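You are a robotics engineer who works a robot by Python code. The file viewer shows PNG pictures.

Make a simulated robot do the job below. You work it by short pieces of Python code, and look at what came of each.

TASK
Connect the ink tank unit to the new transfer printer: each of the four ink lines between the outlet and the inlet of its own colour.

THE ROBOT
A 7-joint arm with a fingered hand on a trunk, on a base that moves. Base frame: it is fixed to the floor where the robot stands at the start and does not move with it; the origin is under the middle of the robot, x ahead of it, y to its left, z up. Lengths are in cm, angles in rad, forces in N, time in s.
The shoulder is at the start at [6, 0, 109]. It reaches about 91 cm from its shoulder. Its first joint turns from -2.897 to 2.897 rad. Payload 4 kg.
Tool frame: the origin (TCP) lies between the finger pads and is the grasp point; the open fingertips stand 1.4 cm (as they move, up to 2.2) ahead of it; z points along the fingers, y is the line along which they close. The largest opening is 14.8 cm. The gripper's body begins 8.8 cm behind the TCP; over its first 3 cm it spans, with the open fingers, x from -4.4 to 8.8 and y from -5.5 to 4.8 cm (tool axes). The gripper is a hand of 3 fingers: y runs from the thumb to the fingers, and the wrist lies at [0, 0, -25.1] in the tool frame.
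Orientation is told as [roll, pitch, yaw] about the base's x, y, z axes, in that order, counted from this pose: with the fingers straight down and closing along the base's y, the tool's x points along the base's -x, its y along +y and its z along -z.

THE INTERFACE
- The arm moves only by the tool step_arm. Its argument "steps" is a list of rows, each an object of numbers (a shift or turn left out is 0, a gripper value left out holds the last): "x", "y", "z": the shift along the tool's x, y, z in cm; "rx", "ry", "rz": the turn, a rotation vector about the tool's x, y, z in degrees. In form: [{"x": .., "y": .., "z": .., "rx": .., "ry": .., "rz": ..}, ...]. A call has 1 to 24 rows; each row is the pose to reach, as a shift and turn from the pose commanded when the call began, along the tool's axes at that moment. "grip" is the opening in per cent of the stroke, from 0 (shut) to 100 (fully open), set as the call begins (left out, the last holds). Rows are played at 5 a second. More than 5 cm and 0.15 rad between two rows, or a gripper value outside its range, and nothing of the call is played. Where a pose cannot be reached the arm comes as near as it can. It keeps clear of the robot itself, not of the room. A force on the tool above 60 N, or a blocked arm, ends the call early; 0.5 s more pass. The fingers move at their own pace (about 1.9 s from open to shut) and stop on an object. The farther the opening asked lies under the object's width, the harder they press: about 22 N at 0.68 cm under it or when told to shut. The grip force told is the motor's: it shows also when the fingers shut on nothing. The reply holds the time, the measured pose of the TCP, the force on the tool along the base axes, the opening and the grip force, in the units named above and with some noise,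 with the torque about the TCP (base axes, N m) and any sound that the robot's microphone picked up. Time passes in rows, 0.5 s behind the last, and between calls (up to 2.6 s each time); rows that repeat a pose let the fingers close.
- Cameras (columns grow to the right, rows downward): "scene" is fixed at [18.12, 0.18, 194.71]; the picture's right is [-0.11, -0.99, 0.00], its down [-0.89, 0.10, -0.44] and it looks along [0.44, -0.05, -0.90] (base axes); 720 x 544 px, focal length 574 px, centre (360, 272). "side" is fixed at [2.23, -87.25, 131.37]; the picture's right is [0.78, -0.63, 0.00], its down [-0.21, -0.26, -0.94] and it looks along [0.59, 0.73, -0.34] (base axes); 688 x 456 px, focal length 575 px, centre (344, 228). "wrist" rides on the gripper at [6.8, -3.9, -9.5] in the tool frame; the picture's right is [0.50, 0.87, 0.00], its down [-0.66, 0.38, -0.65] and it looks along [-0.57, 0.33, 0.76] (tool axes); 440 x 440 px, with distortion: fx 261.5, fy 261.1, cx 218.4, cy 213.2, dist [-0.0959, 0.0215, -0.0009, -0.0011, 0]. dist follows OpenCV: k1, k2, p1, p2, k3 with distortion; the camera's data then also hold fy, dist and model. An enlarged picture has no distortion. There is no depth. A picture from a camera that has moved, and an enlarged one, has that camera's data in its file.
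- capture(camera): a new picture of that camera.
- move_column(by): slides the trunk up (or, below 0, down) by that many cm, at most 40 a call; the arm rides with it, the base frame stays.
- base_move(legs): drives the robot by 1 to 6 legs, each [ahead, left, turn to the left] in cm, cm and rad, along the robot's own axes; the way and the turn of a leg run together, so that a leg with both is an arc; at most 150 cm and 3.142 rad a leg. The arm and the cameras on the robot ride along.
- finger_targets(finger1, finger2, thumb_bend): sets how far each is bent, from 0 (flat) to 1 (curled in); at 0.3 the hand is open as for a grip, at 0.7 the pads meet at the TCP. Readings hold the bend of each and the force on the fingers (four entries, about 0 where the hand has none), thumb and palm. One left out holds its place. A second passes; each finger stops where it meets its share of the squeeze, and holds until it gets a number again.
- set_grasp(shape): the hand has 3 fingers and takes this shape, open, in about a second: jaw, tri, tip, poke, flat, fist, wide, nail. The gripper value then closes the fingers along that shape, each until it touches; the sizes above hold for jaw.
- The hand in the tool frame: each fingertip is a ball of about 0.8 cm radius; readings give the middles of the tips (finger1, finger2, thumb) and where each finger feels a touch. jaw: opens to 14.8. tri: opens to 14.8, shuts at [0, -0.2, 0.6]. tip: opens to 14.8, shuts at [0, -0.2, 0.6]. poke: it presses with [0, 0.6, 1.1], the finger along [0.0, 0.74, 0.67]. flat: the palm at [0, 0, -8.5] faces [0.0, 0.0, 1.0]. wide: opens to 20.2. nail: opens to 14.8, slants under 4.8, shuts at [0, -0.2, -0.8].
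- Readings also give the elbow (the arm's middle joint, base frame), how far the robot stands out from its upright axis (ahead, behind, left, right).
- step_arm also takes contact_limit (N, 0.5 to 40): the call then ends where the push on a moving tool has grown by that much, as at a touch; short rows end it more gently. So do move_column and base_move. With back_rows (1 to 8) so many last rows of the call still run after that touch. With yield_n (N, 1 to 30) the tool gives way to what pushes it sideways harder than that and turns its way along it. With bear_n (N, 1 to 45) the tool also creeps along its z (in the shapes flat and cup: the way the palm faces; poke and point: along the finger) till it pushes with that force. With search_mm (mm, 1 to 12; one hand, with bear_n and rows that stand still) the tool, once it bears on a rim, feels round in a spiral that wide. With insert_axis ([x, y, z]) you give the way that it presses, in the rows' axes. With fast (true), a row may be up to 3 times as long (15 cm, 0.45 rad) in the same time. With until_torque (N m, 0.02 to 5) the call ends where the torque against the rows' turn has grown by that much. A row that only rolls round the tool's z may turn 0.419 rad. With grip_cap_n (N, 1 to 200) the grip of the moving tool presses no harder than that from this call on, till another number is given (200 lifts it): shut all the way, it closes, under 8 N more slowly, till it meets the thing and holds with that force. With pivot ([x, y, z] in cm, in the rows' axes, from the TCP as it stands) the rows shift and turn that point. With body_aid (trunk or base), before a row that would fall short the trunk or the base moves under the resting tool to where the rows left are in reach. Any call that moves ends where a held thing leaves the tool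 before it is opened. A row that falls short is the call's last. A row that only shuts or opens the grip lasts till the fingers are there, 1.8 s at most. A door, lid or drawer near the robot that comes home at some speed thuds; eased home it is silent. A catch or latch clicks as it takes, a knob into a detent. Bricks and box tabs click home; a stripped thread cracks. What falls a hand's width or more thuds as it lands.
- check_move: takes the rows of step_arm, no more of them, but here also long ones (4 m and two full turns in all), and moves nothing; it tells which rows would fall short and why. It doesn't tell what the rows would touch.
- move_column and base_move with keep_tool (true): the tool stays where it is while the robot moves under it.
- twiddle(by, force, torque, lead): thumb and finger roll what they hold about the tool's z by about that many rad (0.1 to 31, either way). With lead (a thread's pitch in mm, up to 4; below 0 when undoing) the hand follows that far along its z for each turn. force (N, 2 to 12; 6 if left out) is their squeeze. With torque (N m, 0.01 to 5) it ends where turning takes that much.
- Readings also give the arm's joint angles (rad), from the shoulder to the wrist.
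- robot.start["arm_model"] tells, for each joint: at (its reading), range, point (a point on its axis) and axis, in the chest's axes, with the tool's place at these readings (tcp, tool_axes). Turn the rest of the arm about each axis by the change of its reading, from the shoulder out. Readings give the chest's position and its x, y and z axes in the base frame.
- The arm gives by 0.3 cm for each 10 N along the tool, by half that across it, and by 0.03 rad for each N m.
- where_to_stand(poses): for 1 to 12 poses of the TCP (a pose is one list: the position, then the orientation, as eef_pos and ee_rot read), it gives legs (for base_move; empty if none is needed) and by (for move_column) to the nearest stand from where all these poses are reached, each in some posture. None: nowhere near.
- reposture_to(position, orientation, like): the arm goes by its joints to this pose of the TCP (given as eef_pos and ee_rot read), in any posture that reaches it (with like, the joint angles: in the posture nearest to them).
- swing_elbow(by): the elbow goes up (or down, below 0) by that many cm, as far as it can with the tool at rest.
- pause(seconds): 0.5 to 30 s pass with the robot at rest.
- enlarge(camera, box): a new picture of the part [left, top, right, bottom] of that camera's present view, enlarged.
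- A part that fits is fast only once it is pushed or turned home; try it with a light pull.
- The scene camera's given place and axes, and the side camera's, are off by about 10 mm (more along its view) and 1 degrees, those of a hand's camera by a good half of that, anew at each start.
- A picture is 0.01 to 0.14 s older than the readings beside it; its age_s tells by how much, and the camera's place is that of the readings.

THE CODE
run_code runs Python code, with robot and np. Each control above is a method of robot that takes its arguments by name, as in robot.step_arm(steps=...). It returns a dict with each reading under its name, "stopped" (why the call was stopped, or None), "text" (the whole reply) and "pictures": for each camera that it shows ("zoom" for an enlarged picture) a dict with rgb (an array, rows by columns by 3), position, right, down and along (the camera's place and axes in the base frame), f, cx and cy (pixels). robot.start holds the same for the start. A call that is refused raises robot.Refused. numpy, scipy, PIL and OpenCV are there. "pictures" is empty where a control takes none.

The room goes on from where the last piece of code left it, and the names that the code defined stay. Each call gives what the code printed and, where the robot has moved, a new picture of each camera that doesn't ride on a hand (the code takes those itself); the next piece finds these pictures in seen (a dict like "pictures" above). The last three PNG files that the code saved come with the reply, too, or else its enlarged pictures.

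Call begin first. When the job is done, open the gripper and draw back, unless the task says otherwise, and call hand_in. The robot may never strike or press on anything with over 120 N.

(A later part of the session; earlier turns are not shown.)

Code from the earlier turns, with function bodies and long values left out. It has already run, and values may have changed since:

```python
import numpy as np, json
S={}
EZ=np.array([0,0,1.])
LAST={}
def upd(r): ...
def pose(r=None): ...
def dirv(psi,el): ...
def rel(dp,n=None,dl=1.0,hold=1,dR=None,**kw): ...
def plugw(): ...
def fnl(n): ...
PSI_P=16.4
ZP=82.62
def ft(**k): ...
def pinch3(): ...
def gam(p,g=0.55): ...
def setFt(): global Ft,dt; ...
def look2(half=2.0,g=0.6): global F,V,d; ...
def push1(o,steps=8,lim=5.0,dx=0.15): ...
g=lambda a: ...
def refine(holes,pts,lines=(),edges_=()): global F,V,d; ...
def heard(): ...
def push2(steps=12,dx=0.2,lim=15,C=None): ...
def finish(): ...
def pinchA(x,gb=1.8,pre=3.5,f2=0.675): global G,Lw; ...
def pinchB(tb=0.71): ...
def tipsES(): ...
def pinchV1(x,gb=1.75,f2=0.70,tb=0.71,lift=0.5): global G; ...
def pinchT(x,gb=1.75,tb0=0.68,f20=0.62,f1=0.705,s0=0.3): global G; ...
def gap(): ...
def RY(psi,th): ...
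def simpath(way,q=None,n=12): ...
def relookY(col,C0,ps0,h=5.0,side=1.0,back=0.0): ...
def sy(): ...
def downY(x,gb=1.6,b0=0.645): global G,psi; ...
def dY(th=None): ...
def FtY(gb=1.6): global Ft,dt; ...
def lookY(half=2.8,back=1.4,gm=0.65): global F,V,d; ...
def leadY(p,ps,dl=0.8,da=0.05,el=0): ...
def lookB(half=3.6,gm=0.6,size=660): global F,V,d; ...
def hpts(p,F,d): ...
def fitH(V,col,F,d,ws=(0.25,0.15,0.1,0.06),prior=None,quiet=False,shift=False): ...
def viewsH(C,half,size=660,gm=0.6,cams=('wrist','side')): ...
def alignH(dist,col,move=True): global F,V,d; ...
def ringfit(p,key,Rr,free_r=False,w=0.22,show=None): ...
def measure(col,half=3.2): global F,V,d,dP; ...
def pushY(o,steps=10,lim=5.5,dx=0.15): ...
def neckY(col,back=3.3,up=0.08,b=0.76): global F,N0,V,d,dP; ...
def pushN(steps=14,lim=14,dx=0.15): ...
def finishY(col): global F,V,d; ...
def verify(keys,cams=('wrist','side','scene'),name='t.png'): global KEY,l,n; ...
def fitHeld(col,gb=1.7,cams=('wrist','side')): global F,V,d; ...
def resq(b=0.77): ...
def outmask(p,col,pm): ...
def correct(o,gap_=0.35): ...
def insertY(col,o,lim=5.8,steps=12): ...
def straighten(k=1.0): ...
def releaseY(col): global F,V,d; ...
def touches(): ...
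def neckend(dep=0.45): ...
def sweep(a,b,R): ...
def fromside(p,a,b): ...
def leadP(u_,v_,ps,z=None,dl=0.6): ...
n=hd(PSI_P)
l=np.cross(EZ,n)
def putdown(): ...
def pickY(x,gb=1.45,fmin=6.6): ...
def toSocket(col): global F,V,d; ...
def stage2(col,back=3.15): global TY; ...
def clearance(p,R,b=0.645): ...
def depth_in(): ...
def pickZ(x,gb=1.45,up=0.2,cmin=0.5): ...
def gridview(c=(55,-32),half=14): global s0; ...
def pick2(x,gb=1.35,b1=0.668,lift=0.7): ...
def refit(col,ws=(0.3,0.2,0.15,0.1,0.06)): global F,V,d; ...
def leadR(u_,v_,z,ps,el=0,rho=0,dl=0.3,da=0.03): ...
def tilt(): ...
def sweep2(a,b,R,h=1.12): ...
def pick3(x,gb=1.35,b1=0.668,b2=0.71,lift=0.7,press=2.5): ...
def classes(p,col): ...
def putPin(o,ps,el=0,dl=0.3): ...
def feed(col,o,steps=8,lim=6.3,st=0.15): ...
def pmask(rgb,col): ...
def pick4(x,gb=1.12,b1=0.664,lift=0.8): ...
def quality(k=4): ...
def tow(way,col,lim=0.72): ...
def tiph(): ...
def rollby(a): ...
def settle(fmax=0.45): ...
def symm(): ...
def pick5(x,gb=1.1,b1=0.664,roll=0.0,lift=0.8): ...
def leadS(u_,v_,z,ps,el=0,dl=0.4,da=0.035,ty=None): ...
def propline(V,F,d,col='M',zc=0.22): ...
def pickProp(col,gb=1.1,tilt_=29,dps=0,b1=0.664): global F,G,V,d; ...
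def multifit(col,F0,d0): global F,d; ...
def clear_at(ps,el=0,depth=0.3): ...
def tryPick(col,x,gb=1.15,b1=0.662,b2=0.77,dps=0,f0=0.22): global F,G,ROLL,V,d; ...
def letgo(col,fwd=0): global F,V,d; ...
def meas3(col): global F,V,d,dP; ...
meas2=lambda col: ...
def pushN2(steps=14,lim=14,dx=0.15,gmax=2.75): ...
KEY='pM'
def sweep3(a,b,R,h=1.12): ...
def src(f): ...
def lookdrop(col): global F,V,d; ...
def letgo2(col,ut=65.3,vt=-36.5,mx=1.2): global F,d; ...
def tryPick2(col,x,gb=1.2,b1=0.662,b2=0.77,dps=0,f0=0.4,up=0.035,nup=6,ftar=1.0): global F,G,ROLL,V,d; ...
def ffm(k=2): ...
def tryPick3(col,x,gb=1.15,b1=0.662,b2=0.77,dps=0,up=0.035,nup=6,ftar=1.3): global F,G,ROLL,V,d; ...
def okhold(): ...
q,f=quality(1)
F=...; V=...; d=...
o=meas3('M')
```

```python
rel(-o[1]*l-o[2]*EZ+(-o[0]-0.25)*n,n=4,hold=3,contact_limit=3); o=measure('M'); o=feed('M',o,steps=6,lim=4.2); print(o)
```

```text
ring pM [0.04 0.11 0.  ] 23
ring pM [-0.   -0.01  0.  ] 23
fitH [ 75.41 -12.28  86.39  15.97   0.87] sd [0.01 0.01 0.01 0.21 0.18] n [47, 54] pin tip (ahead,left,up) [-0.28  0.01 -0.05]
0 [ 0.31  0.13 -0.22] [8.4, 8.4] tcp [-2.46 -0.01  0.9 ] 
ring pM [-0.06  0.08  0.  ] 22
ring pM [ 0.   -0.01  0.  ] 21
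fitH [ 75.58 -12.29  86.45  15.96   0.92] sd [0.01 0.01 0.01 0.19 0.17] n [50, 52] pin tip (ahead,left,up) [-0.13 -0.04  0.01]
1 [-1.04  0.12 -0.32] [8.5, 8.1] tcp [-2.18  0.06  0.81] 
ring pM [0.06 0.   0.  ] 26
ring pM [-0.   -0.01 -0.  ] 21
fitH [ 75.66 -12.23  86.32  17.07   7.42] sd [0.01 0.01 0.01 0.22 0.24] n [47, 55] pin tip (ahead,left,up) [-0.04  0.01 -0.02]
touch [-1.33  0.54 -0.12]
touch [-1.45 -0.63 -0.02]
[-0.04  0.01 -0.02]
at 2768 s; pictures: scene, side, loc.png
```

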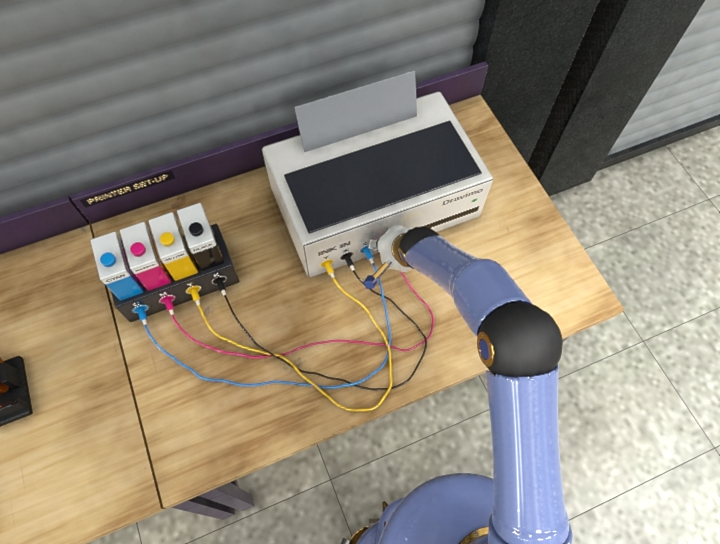

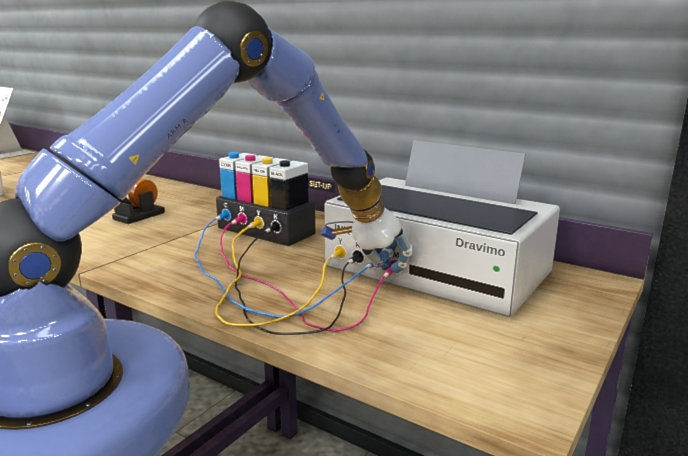

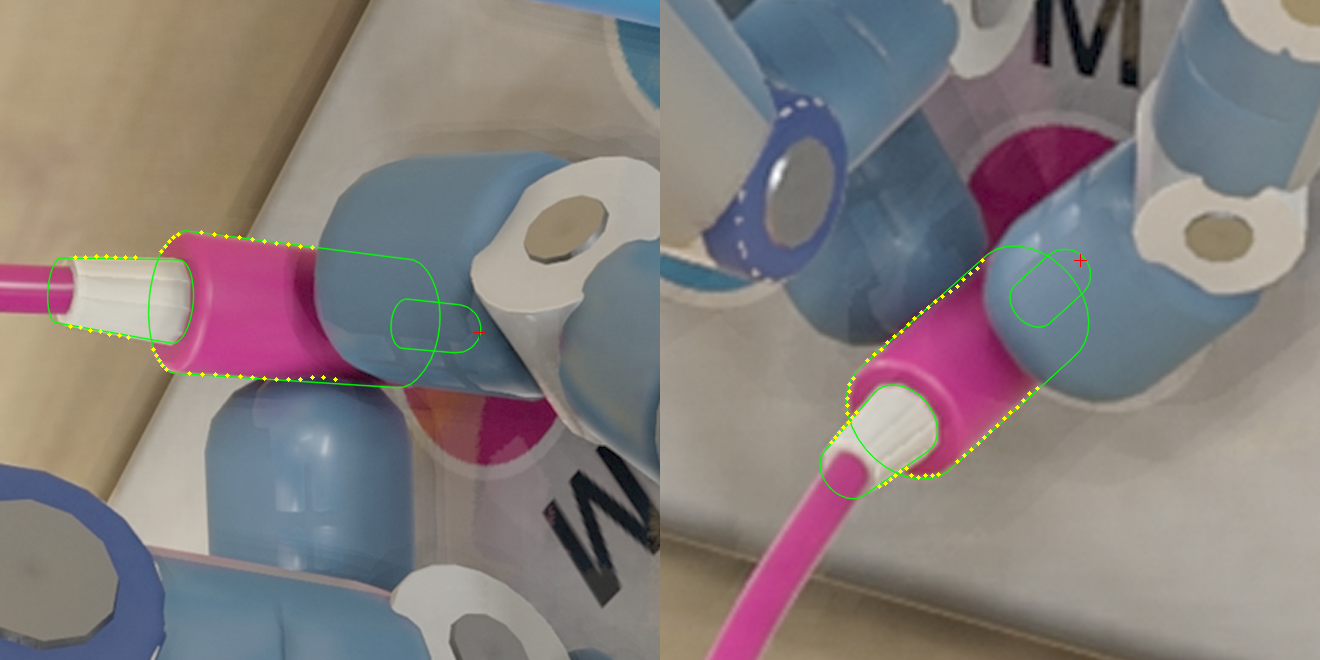

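```python
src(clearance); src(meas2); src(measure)
rel(0.07*n+0.13*EZ,n=2,hold=3,contact_limit=5); print(fnl(n),LAST['finger forces'][:2]); o=meas2('M'); touches()
```

```text
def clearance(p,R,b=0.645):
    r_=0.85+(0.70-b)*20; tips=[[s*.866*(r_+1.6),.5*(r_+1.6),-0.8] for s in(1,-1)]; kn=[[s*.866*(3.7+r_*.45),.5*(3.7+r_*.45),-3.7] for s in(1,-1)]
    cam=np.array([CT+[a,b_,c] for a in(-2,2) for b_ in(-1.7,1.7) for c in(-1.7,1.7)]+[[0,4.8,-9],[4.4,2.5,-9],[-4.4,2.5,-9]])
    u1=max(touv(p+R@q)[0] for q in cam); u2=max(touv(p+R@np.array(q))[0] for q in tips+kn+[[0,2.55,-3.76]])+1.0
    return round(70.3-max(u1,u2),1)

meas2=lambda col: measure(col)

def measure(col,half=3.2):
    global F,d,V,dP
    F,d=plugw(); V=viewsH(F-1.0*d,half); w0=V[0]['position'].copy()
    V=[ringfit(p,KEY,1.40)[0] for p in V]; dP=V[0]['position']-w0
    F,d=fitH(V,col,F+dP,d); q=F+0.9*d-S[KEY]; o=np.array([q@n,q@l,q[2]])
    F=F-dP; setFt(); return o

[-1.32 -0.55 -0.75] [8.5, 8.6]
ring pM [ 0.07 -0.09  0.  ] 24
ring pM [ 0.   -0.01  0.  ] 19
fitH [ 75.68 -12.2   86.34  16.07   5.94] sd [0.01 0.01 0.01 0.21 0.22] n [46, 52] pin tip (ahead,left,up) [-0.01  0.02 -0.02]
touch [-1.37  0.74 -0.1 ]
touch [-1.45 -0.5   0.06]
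at 2769 s; pictures: scene, side, loc.png
```

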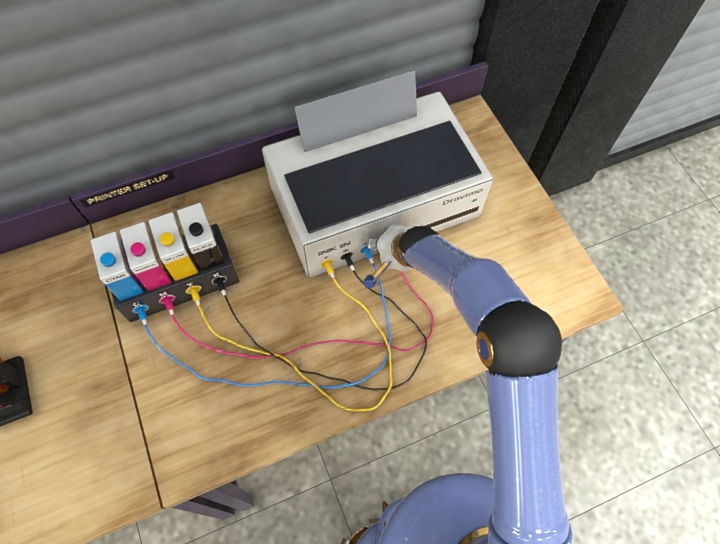

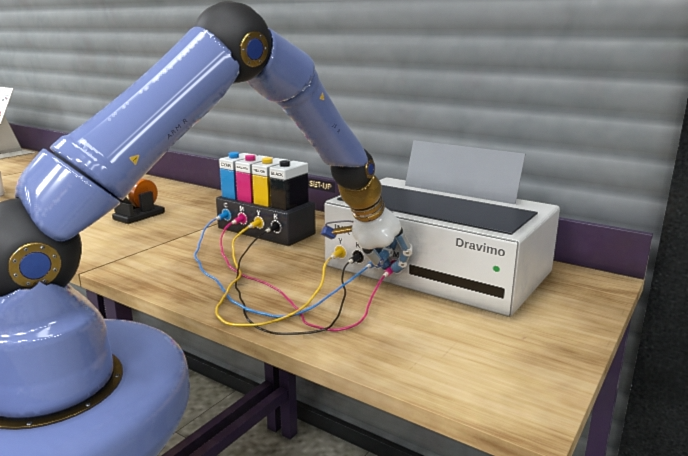

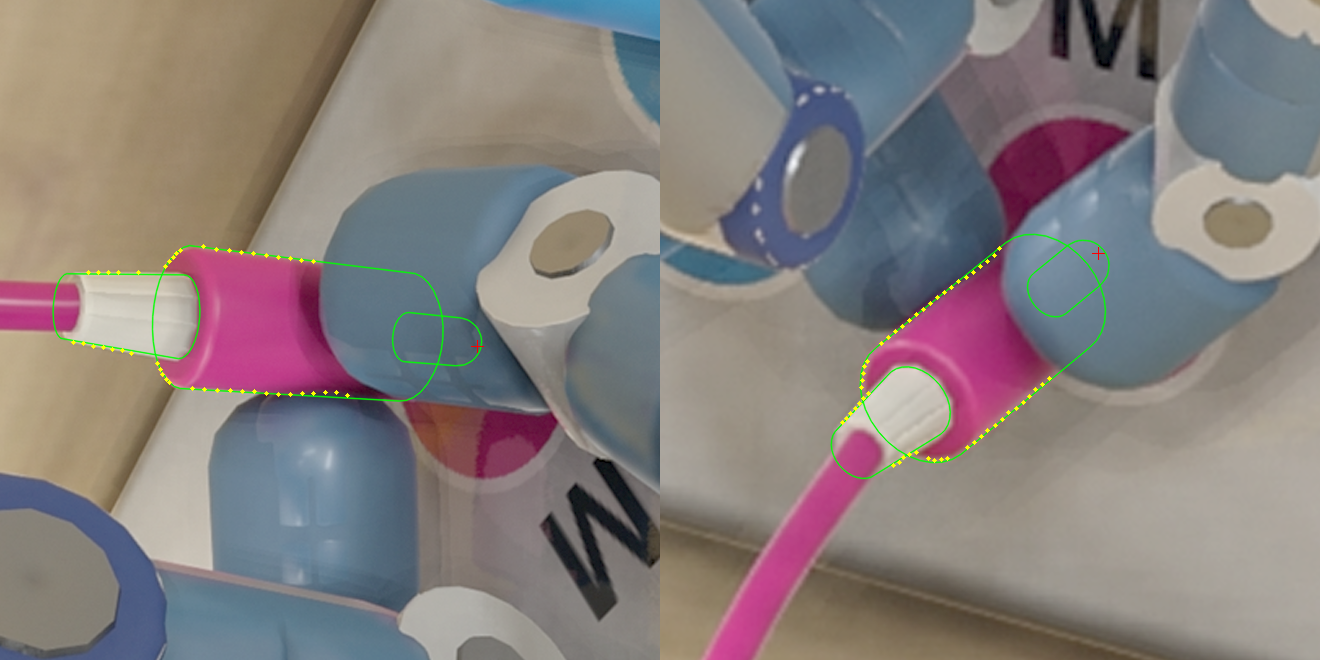

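```python
for i in range(3):
    el_=np.degrees(np.arcsin(d[2]))
    rel(0.06*n+float(np.clip(0.03*el_,-0.05,0.15))*EZ,n=2,hold=3,contact_limit=5); f=fnl(n); P=pose()[0]-S[KEY]
    print(f,LAST['finger forces'][:2],'tcp',np.array([P@n,P@l,P[2]])); o=meas2('M')
    if -f[0]>4.2 or min(LAST['finger forces'][:2])<5.5 or abs(np.degrees(np.arcsin(d[2])))<1.5: break
touches()
```

```text
[-1.85 -0.4  -0.99] [8.9, 8.7] tcp [-1.96  0.19  1.05]
ring pM [ 0.06 -0.06  0.  ] 19
ring pM [-0.   -0.01 -0.  ] 40
fitH [ 75.73 -12.18  86.48  14.61  -0.28] sd [0.01 0.01 0.01 0.21 0.19] n [48, 51] pin tip (ahead,left,up) [ 0.05 -0.    0.02]
touch [-1.29  0.65  0.09]
touch [-1.34 -0.53  0.26]
at 2770 s; pictures: scene, side, loc.png
```

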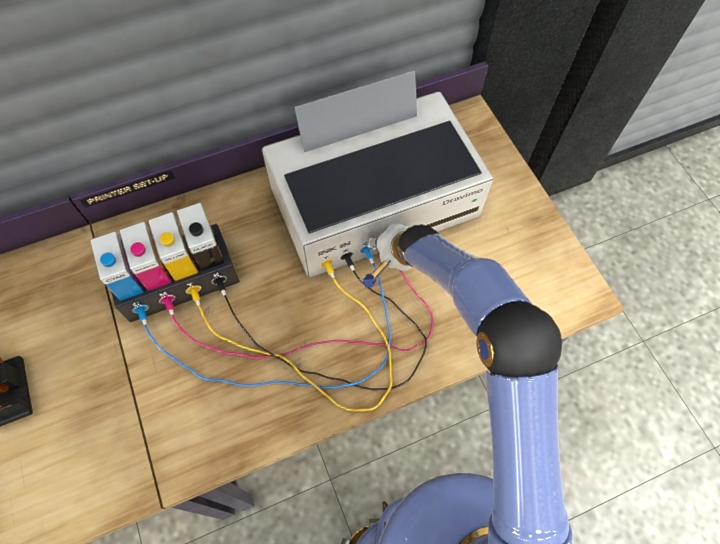

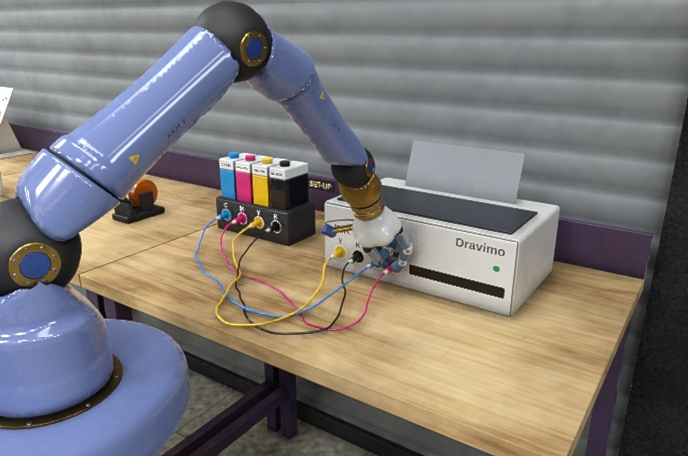

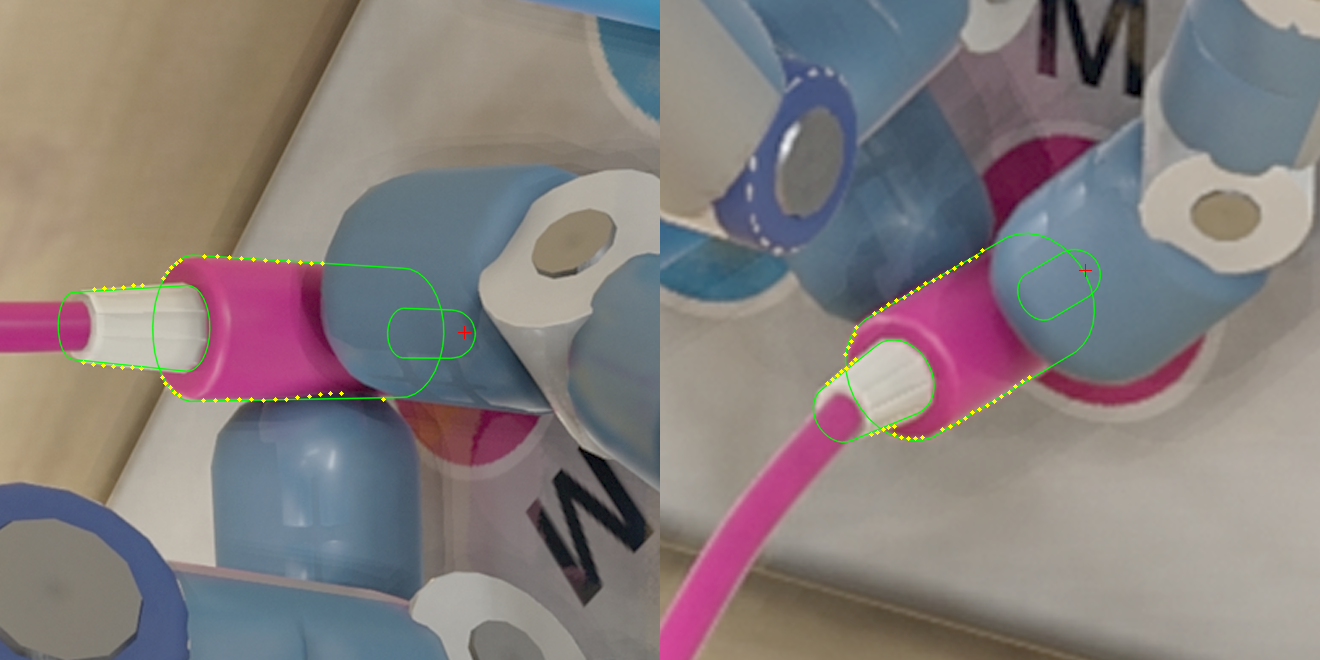

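```python
rel(-0.05*l-0.04*EZ,n=1,hold=2); o=feed('M',o,steps=4,lim=7.0,st=0.13); print(o); depth_in()
```

```text
0 [-2.06 -0.16 -0.89] [9.0, 8.8] tcp [-2.06  0.04  1.11] 
ring pM [-0.05  0.06  0.  ] 19
ring pM [-0.   -0.01 -0.  ] 37
fitH [ 75.74 -12.23  86.45  17.84   0.83] sd [0.01 0.01 0.01 0.19 0.18] n [48, 53] pin tip (ahead,left,up) [0.05 0.   0.  ]
1 [-3.04 -0.2  -0.44] [8.7, 9.0] tcp [-2.02  0.06  1.08] 
ring pM [-0.06  0.06  0.  ] 18
ring pM [-0.   -0.01 -0.  ] 37
fitH [ 75.76 -12.21  86.43  17.44   2.36] sd [0.01 0.01 0.01 0.19 0.19] n [47, 53] pin tip (ahead,left,up) [0.07 0.   0.01]
2 [-2.51 -0.24 -0.52] [8.8, 8.9] tcp [-1.82  0.02  1.05] 
ring pM [-0.    0.02  0.  ] 16
ring pM [-0.   -0.01 -0.  ] 29
fitH [ 75.85 -12.26  86.4   20.01   3.2 ] sd [0.01 0.01 0.01 0.18 0.19] n [46, 52] pin tip (ahead,left,up) [ 0.14 -0.02 -0.01]
plateau
touch [-1.03  0.43  0.06]
touch [-1.17 -0.6   0.23]
[ 0.14 -0.02 -0.01]
pinch 0.93 behind the front, axis 0.84 under the tips tilt 25.6 yaw 7.6
at 2775 s; pictures: scene, side, loc.png
```

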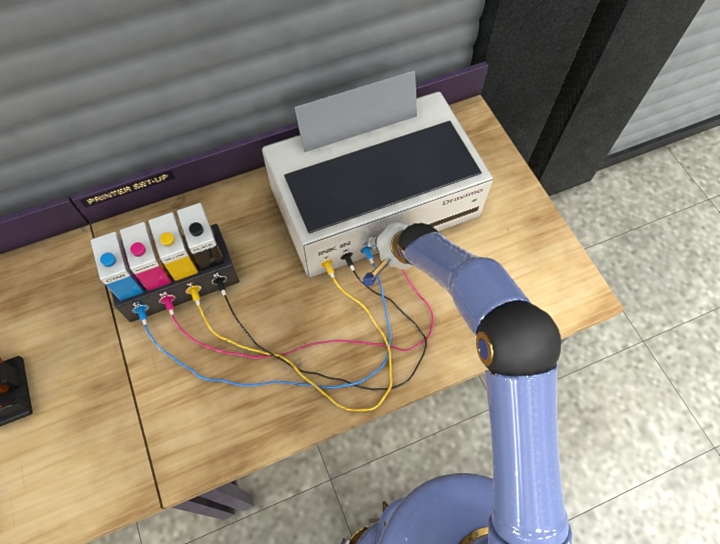

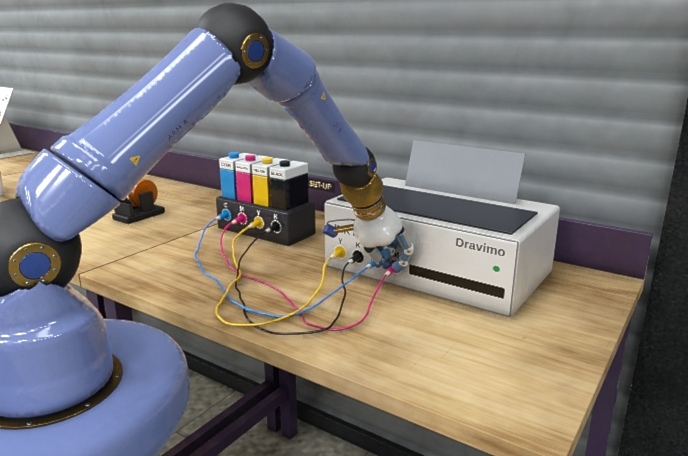

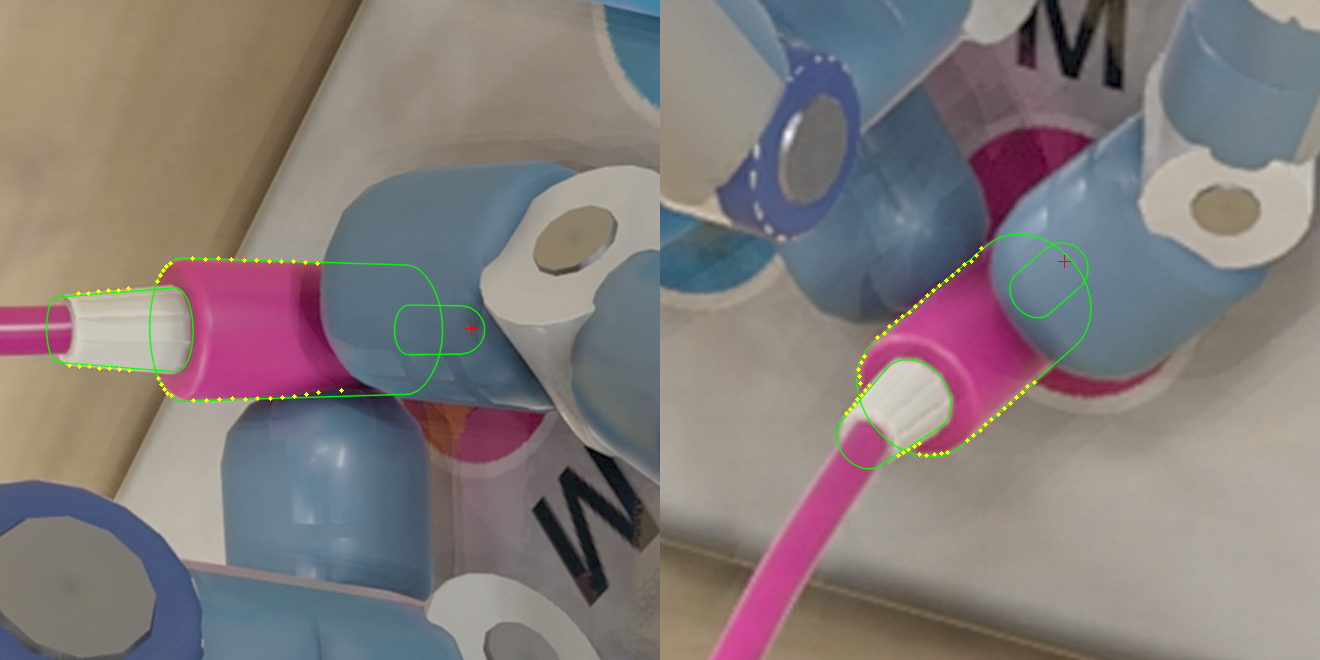

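```python
def feedS(col,steps=4,lim=8.0,st=0.13,dmax=0.36):
    for i in range(steps):
        el_=np.degrees(np.arcsin(d[2])); ya=np.degrees(np.arctan2(d[1],d[0]))-PSI_P
        rel(st*n+float(np.clip(0.015*el_,-0.06,0.06))*EZ+float(np.clip(0.015*ya,-0.06,0.06))*l,n=2,hold=3,contact_limit=6); f=fnl(n); P=pose()[0]-S[KEY]
        print(i,f,LAST['finger forces'][:2],'tcp',np.array([P@n,P@l,P[2]]),LAST['stopped'] or ''); o=measure(col)
        el_=np.degrees(np.arcsin(d[2])); ya=np.degrees(np.arctan2(d[1],d[0]))-PSI_P
        if LAST['stopped'] or -f[0]>lim or min(LAST['finger forces'][:2])<5.5 or abs(el_)>7 or abs(ya)>9 or o[0]>dmax: break
    touches(); depth_in(); return o
o=feedS('M',steps=2); print(o)
```

```text
0 [-4.28 -0.49 -0.45] [9.1, 9.1] tcp [-1.79  0.03  0.99] 
ring pM [-0.07 -0.08  0.  ] 15
ring pM [-0.   -0.01 -0.  ] 30
fitH [ 75.88 -12.27  86.42  21.8    2.09] sd [0.01 0.01 0.01 0.18 0.19] n [44, 52] pin tip (ahead,left,up) [ 0.16 -0.02 -0.  ]
1 [-5.15 -0.8   0.16] [9.0, 10.1] tcp [-1.46  0.13  1.13] 
ring pM [ 0.09 -0.08 -0.  ] 13
ring pM [-0.01 -0.01 -0.  ] 34
fitH [ 75.94 -12.23  86.47  21.05  -0.55] sd [0.01 0.01 0.01 0.2  0.19] n [43, 50] pin tip (ahead,left,up) [ 0.23 -0.01  0.01]
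touch [-1.04  0.5   0.14]
touch [-0.92 -0.7   0.23]
pinch 0.87 behind the front, axis 0.85 under the tips tilt 29.4 yaw 8.8
[ 0.23 -0.01  0.01]
at 2777 s; pictures: scene, side, loc.png
```

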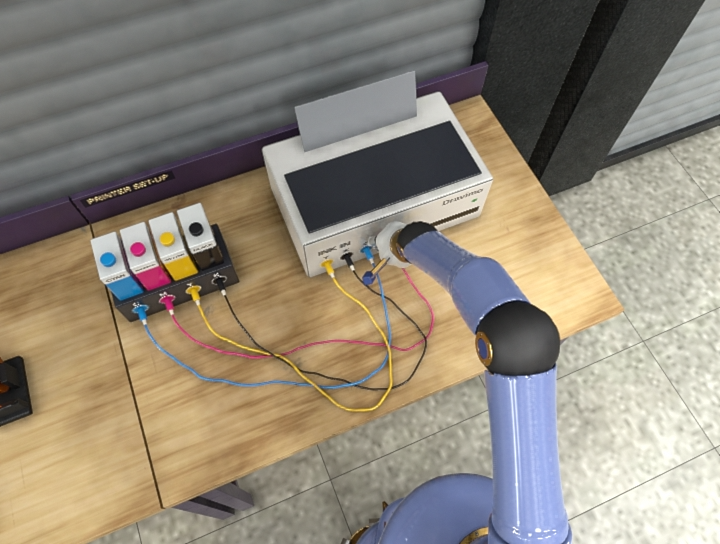

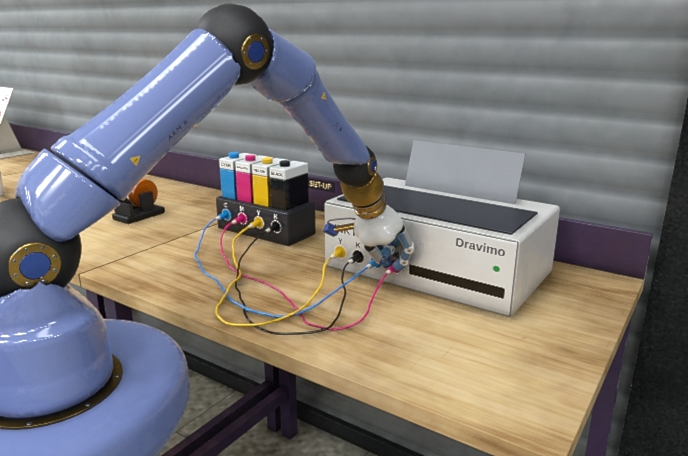

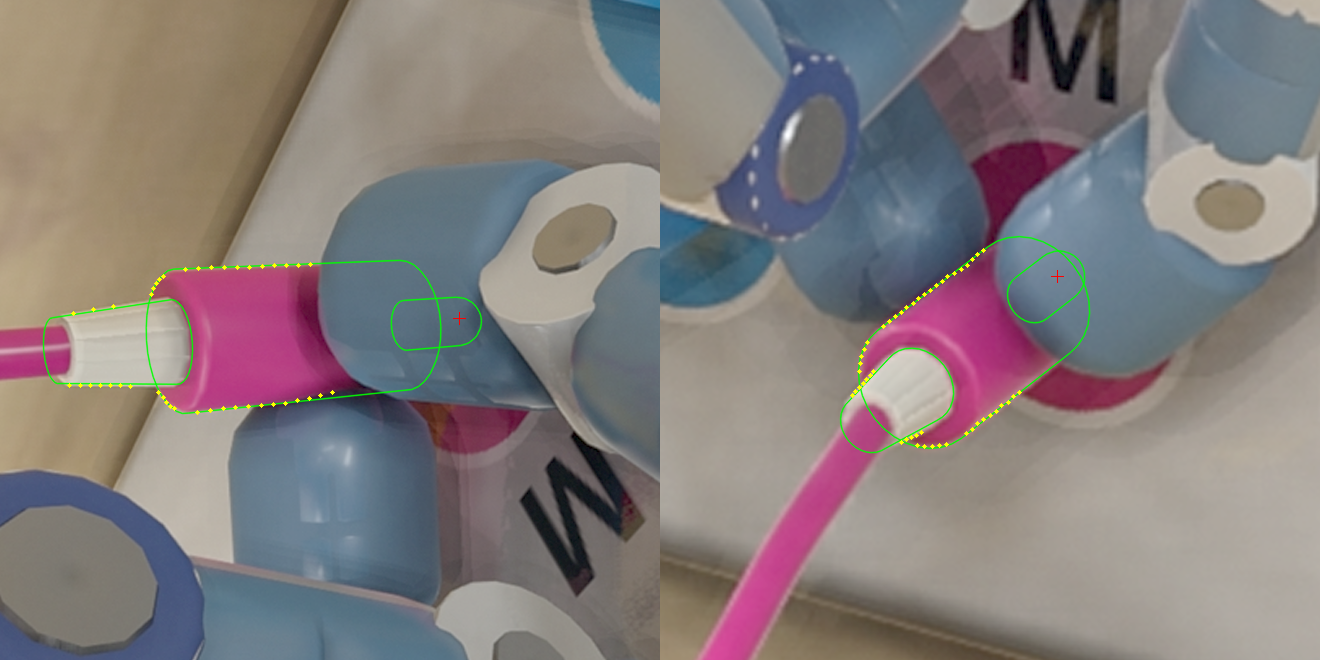

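```python
o=feedS('M',steps=2,lim=7.2,st=0.12); print(o, LAST['fingertips'])
```

```text
0 [-4.39 -1.24 -0.07] [8.9, 10.0] tcp [-1.4   0.13  1.13] 
ring pM [ 0.04 -0.04 -0.  ] 13
ring pM [-0.   -0.01 -0.  ] 29
fitH [ 75.96 -12.23  86.43  21.53   2.  ] sd [0.01 0.01 0.01 0.17 0.18] n [47, 51] pin tip (ahead,left,up) [ 0.25 -0.01  0.  ]
1 [-6.58 -1.43  0.94] [9.3, 10.4] tcp [-1.45  0.15  1.22] 
ring pM [-0.01  0.01 -0.  ] 10
ring pM [-0.01 -0.01  0.  ] 32
fitH [ 75.95 -12.24  86.42  22.11   1.39] sd [0.01 0.01 0.01 0.17 0.17] n [45, 50] pin tip (ahead,left,up) [ 0.24 -0.01 -0.01]
touch [-1.01  0.54  0.11]
touch [-0.89 -0.55  0.31]
pinch 0.84 behind the front, axis 0.90 under the tips tilt 27.4 yaw 9.9
[ 0.24 -0.01 -0.01] [[0.94, -0.38, 0.24], [-1.04, -0.16, 0.33], [0.03, 2.72, -4.21]]
at 2779 s; pictures: scene, side, loc.png
```

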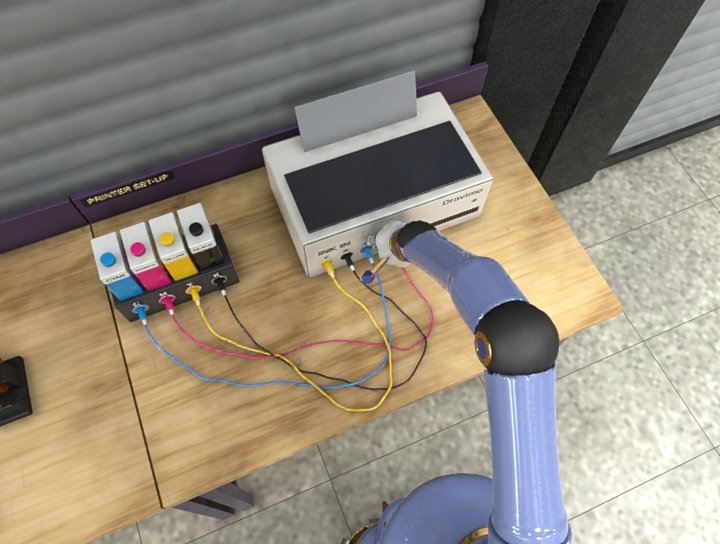

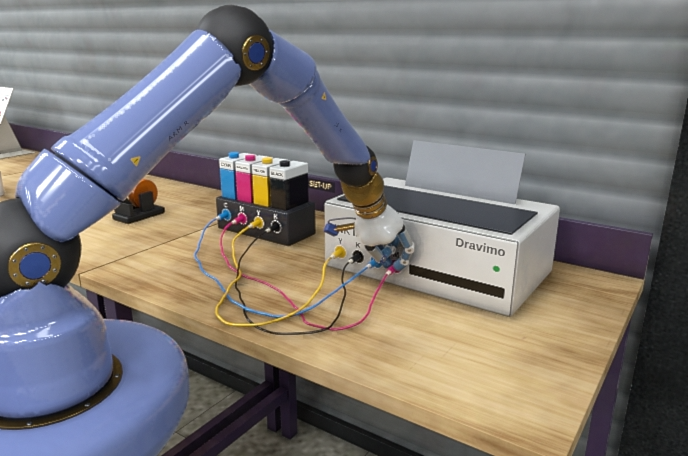

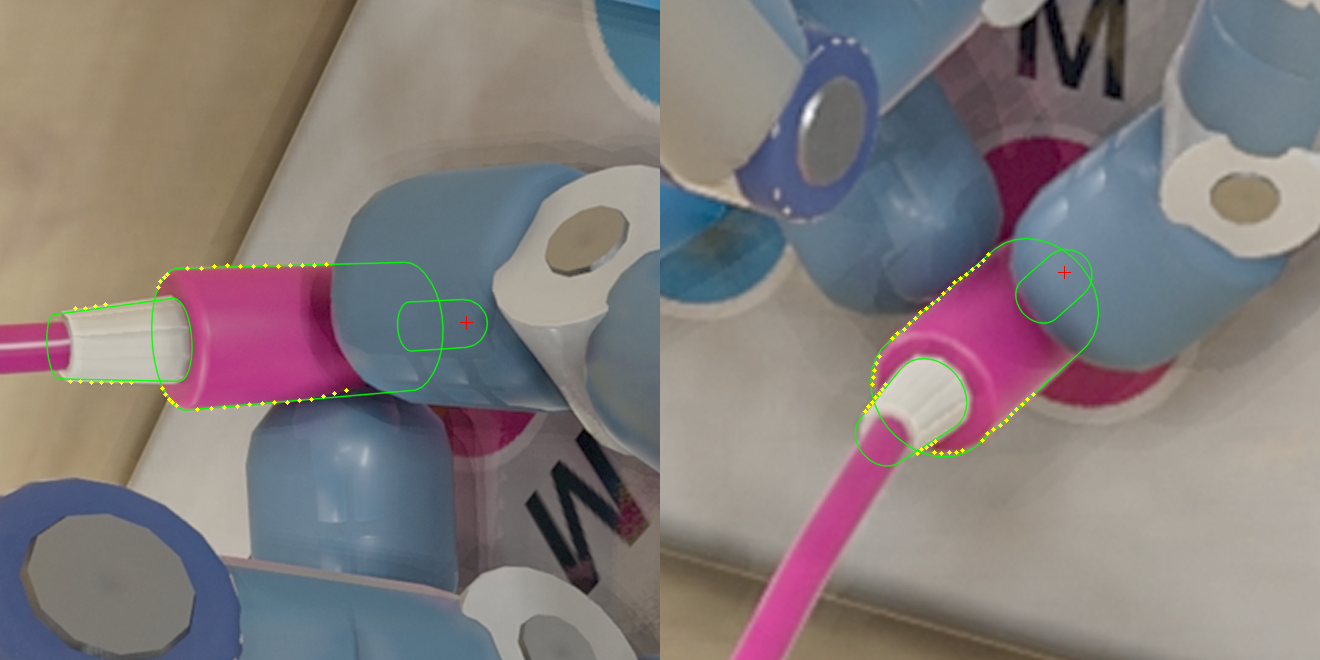

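```python
o=feedS('M',steps=2,lim=7.8,st=0.10,dmax=0.33); print(o, LAST['fingertips'],LAST['finger forces'])
```

```text
0 [-4.64 -2.98  1.24] [0.0, 0.0] tcp [-1.2   0.33  1.47] stopped in row 5: the held thing left the tool; the commanded pose is now the measured one
ring pM [0.09 0.05 0.  ] 26
ring pM [-0.   -0.01  0.  ] 33
fitH [ 76.15 -12.03  86.31  16.98   3.63] sd [0.02 0.01 0.01 0.29 0.3 ] n [26, 47] pin tip (ahead,left,up) [ 0.49  0.06 -0.09]
pinch 0.88 behind the front, axis 1.54 under the tips tilt 25.7 yaw 4.5
[ 0.49  0.06 -0.09] [[0.22, -0.3, -0.08], [-0.88, 0.08, 0.09], [0.03, 2.82, -4.26]] [0.0, 0.0, 0.0, 0.0, 4.4, 0.0]
at 2781 s; pictures: scene, side, loc.png
```

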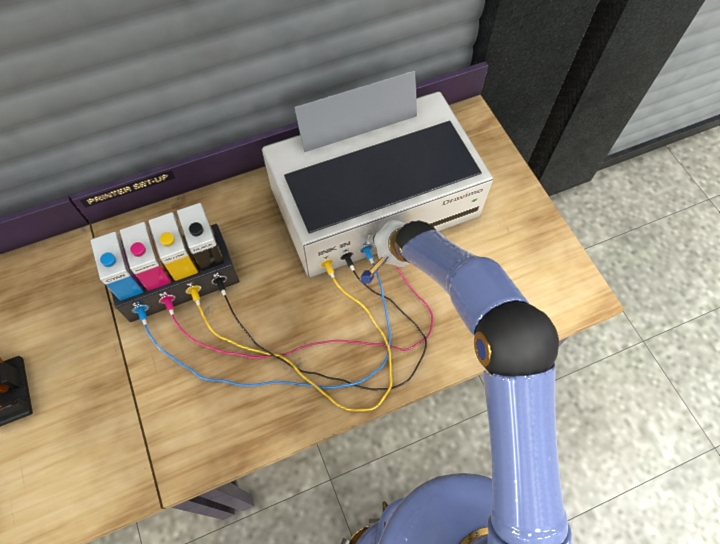

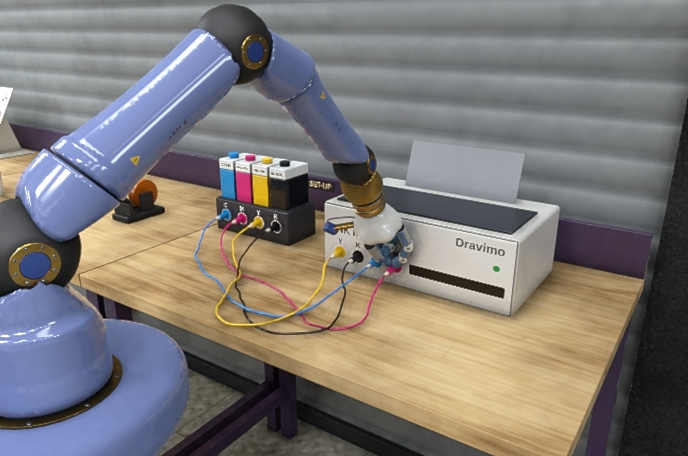

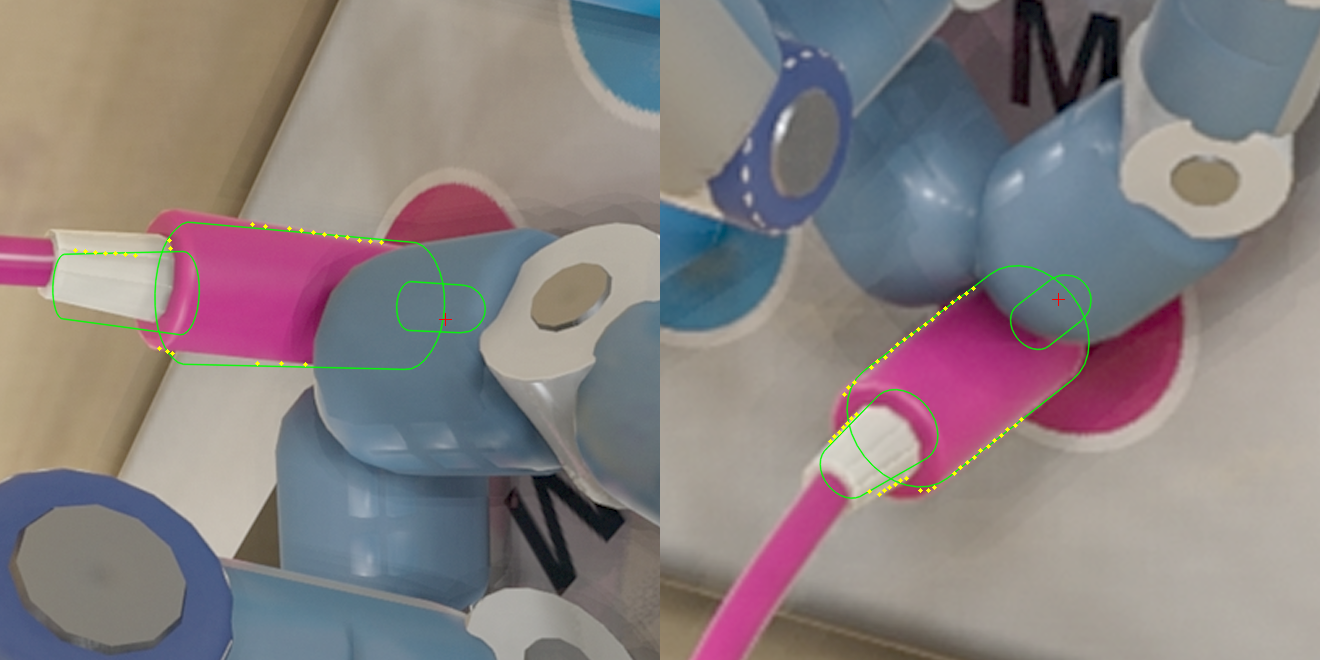

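```python
rel(-0.4*n+0.25*EZ,n=3,hold=2); sy(); rel(-1.0*n+0.6*EZ,n=4,hold=2); ft(finger1=0.66,finger2=0.66); upd(robot.pause(seconds=0.5)); sy()
F0=S[KEY]-0.6*n-0.1*EZ; V=viewsH(F0-1.2*n,3.2); V=[ringfit(p,KEY,1.40)[0] for p in V]; multifit('M',F0,dirv(16.4,8))
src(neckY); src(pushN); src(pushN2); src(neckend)
```

```text
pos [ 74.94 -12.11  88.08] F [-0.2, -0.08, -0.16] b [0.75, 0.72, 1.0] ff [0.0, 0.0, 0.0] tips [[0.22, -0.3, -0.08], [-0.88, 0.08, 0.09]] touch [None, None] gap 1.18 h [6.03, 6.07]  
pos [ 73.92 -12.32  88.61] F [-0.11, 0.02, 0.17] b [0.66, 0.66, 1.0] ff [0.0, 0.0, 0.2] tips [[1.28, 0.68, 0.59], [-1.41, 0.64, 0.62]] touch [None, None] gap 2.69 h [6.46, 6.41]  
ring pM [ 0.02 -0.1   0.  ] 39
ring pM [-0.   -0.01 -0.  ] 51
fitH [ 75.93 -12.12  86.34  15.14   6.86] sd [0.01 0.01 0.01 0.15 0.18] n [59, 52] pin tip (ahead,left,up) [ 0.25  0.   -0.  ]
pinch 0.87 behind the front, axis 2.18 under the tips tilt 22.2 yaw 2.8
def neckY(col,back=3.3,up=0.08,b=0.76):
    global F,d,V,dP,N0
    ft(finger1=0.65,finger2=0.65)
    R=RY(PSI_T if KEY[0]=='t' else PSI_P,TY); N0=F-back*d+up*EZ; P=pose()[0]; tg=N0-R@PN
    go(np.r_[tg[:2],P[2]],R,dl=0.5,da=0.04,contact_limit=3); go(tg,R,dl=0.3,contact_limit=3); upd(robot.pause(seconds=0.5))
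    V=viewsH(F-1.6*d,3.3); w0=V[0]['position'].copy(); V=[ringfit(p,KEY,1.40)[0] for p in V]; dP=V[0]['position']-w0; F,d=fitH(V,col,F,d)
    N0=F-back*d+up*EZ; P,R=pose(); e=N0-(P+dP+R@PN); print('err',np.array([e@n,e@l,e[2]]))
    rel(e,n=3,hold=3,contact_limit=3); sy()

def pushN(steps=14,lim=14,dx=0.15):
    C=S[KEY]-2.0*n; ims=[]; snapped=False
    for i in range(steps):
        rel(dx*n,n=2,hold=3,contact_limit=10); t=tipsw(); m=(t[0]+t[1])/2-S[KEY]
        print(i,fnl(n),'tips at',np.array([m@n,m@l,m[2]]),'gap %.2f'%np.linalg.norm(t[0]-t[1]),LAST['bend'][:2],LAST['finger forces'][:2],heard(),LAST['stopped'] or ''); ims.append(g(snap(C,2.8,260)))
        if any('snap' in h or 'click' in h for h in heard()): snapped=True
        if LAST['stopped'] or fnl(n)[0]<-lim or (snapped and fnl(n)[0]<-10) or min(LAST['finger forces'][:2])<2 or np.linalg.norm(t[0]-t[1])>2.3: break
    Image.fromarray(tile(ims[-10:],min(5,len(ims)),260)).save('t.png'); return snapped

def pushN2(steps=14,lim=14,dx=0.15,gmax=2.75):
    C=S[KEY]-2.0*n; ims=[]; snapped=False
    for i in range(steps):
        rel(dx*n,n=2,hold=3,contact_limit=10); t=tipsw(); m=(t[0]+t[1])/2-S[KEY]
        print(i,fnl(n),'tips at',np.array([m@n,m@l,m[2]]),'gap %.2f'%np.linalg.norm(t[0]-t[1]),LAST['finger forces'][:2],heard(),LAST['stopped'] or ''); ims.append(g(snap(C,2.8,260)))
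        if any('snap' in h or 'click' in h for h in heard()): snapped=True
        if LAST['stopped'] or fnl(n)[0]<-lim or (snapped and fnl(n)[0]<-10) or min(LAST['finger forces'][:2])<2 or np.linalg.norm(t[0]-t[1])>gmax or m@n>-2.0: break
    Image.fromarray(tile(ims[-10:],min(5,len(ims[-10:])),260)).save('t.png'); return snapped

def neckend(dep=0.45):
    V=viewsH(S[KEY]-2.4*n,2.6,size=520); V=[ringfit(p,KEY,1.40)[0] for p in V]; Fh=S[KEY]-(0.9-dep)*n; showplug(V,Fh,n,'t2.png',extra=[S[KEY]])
at 2786 s; pictures: scene, side, loc.png
```

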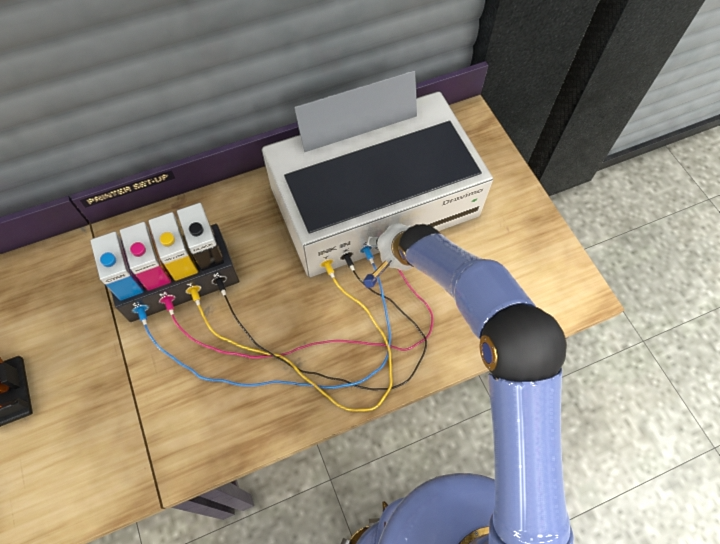

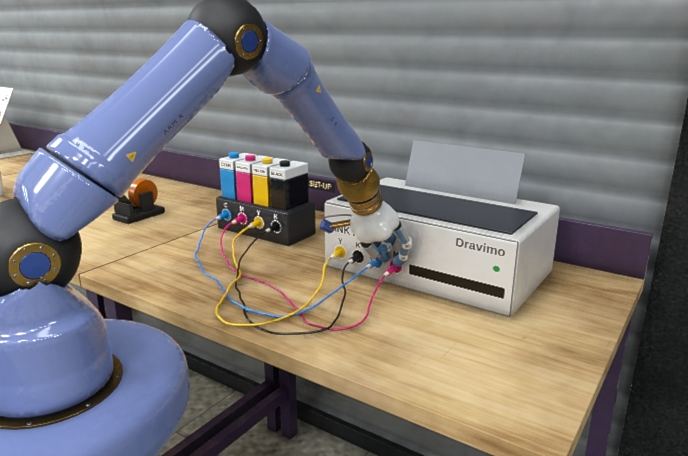

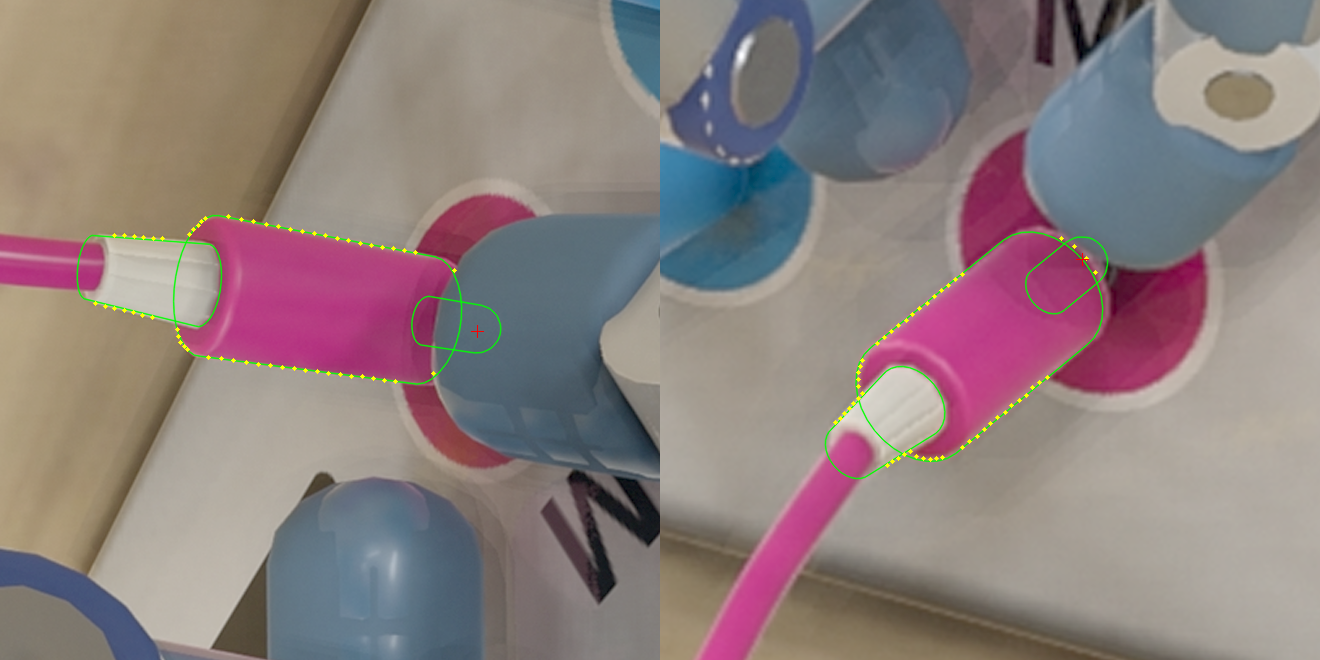

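```python
ok=stage2('M'); print(ok)
```

```text
ring pM [0.02 0.06 0.  ] 37
ring pM [-0.   -0.01  0.  ] 34
fitH [ 75.94 -12.12  86.31  14.88   6.51] sd [0.01 0.01 0.01 0.2  0.21] n [34, 37] pin tip (ahead,left,up) [ 0.27 -0.   -0.04]
err [ 0.16  0.01 -0.06]
pos [ 72.54 -13.01  86.56] F [0.46, 0.0, 0.07] b [0.65, 0.65, 0.99] ff [0.0, 0.1, 0.0] tips [[1.41, 0.93, 0.63], [-1.5, 0.99, 0.66]] touch [None, None] gap 2.91 h [4.42, 4.41]  
off axis [-0.11  0.5 ]
pos [ 72.54 -13.01  86.56] F [-0.21, 0.21, 0.04] b [0.7, 0.69, 1.0] ff [8.6, 8.4, 0.1] tips [[1.1, 0.33, 0.26], [-1.22, 0.17, 0.38]] touch [[0.62, 0.35, 0.22], [-0.62, 0.26, 0.35]] gap 2.33 h [4.5, 4.32]  
[-0.14  0.26  0.04]
touch [-3.75  0.78 -0.  ]
touch [-3.79 -0.46 -0.16]
[-0.92 -0.24  0.34]
[-0.83 -0.53 -0.67]
touch [-3.45  0.79  0.39]
touch [-3.44 -0.57  0.27]
0 [-2.3  -0.01 -0.27] tips at [-3.34  0.16  0.42] gap 2.34 [0.7, 0.7] [8.7, 8.6] [] 
touch [-3.4   0.83  0.38]
touch [-3.33 -0.36  0.27]
ring pM [ 0.   -0.03  0.  ] 31
ring pM [-0.   -0.01  0.  ] 26
False
at 2798 s; pictures: scene, side, loc.png, t.png, t2.png
```

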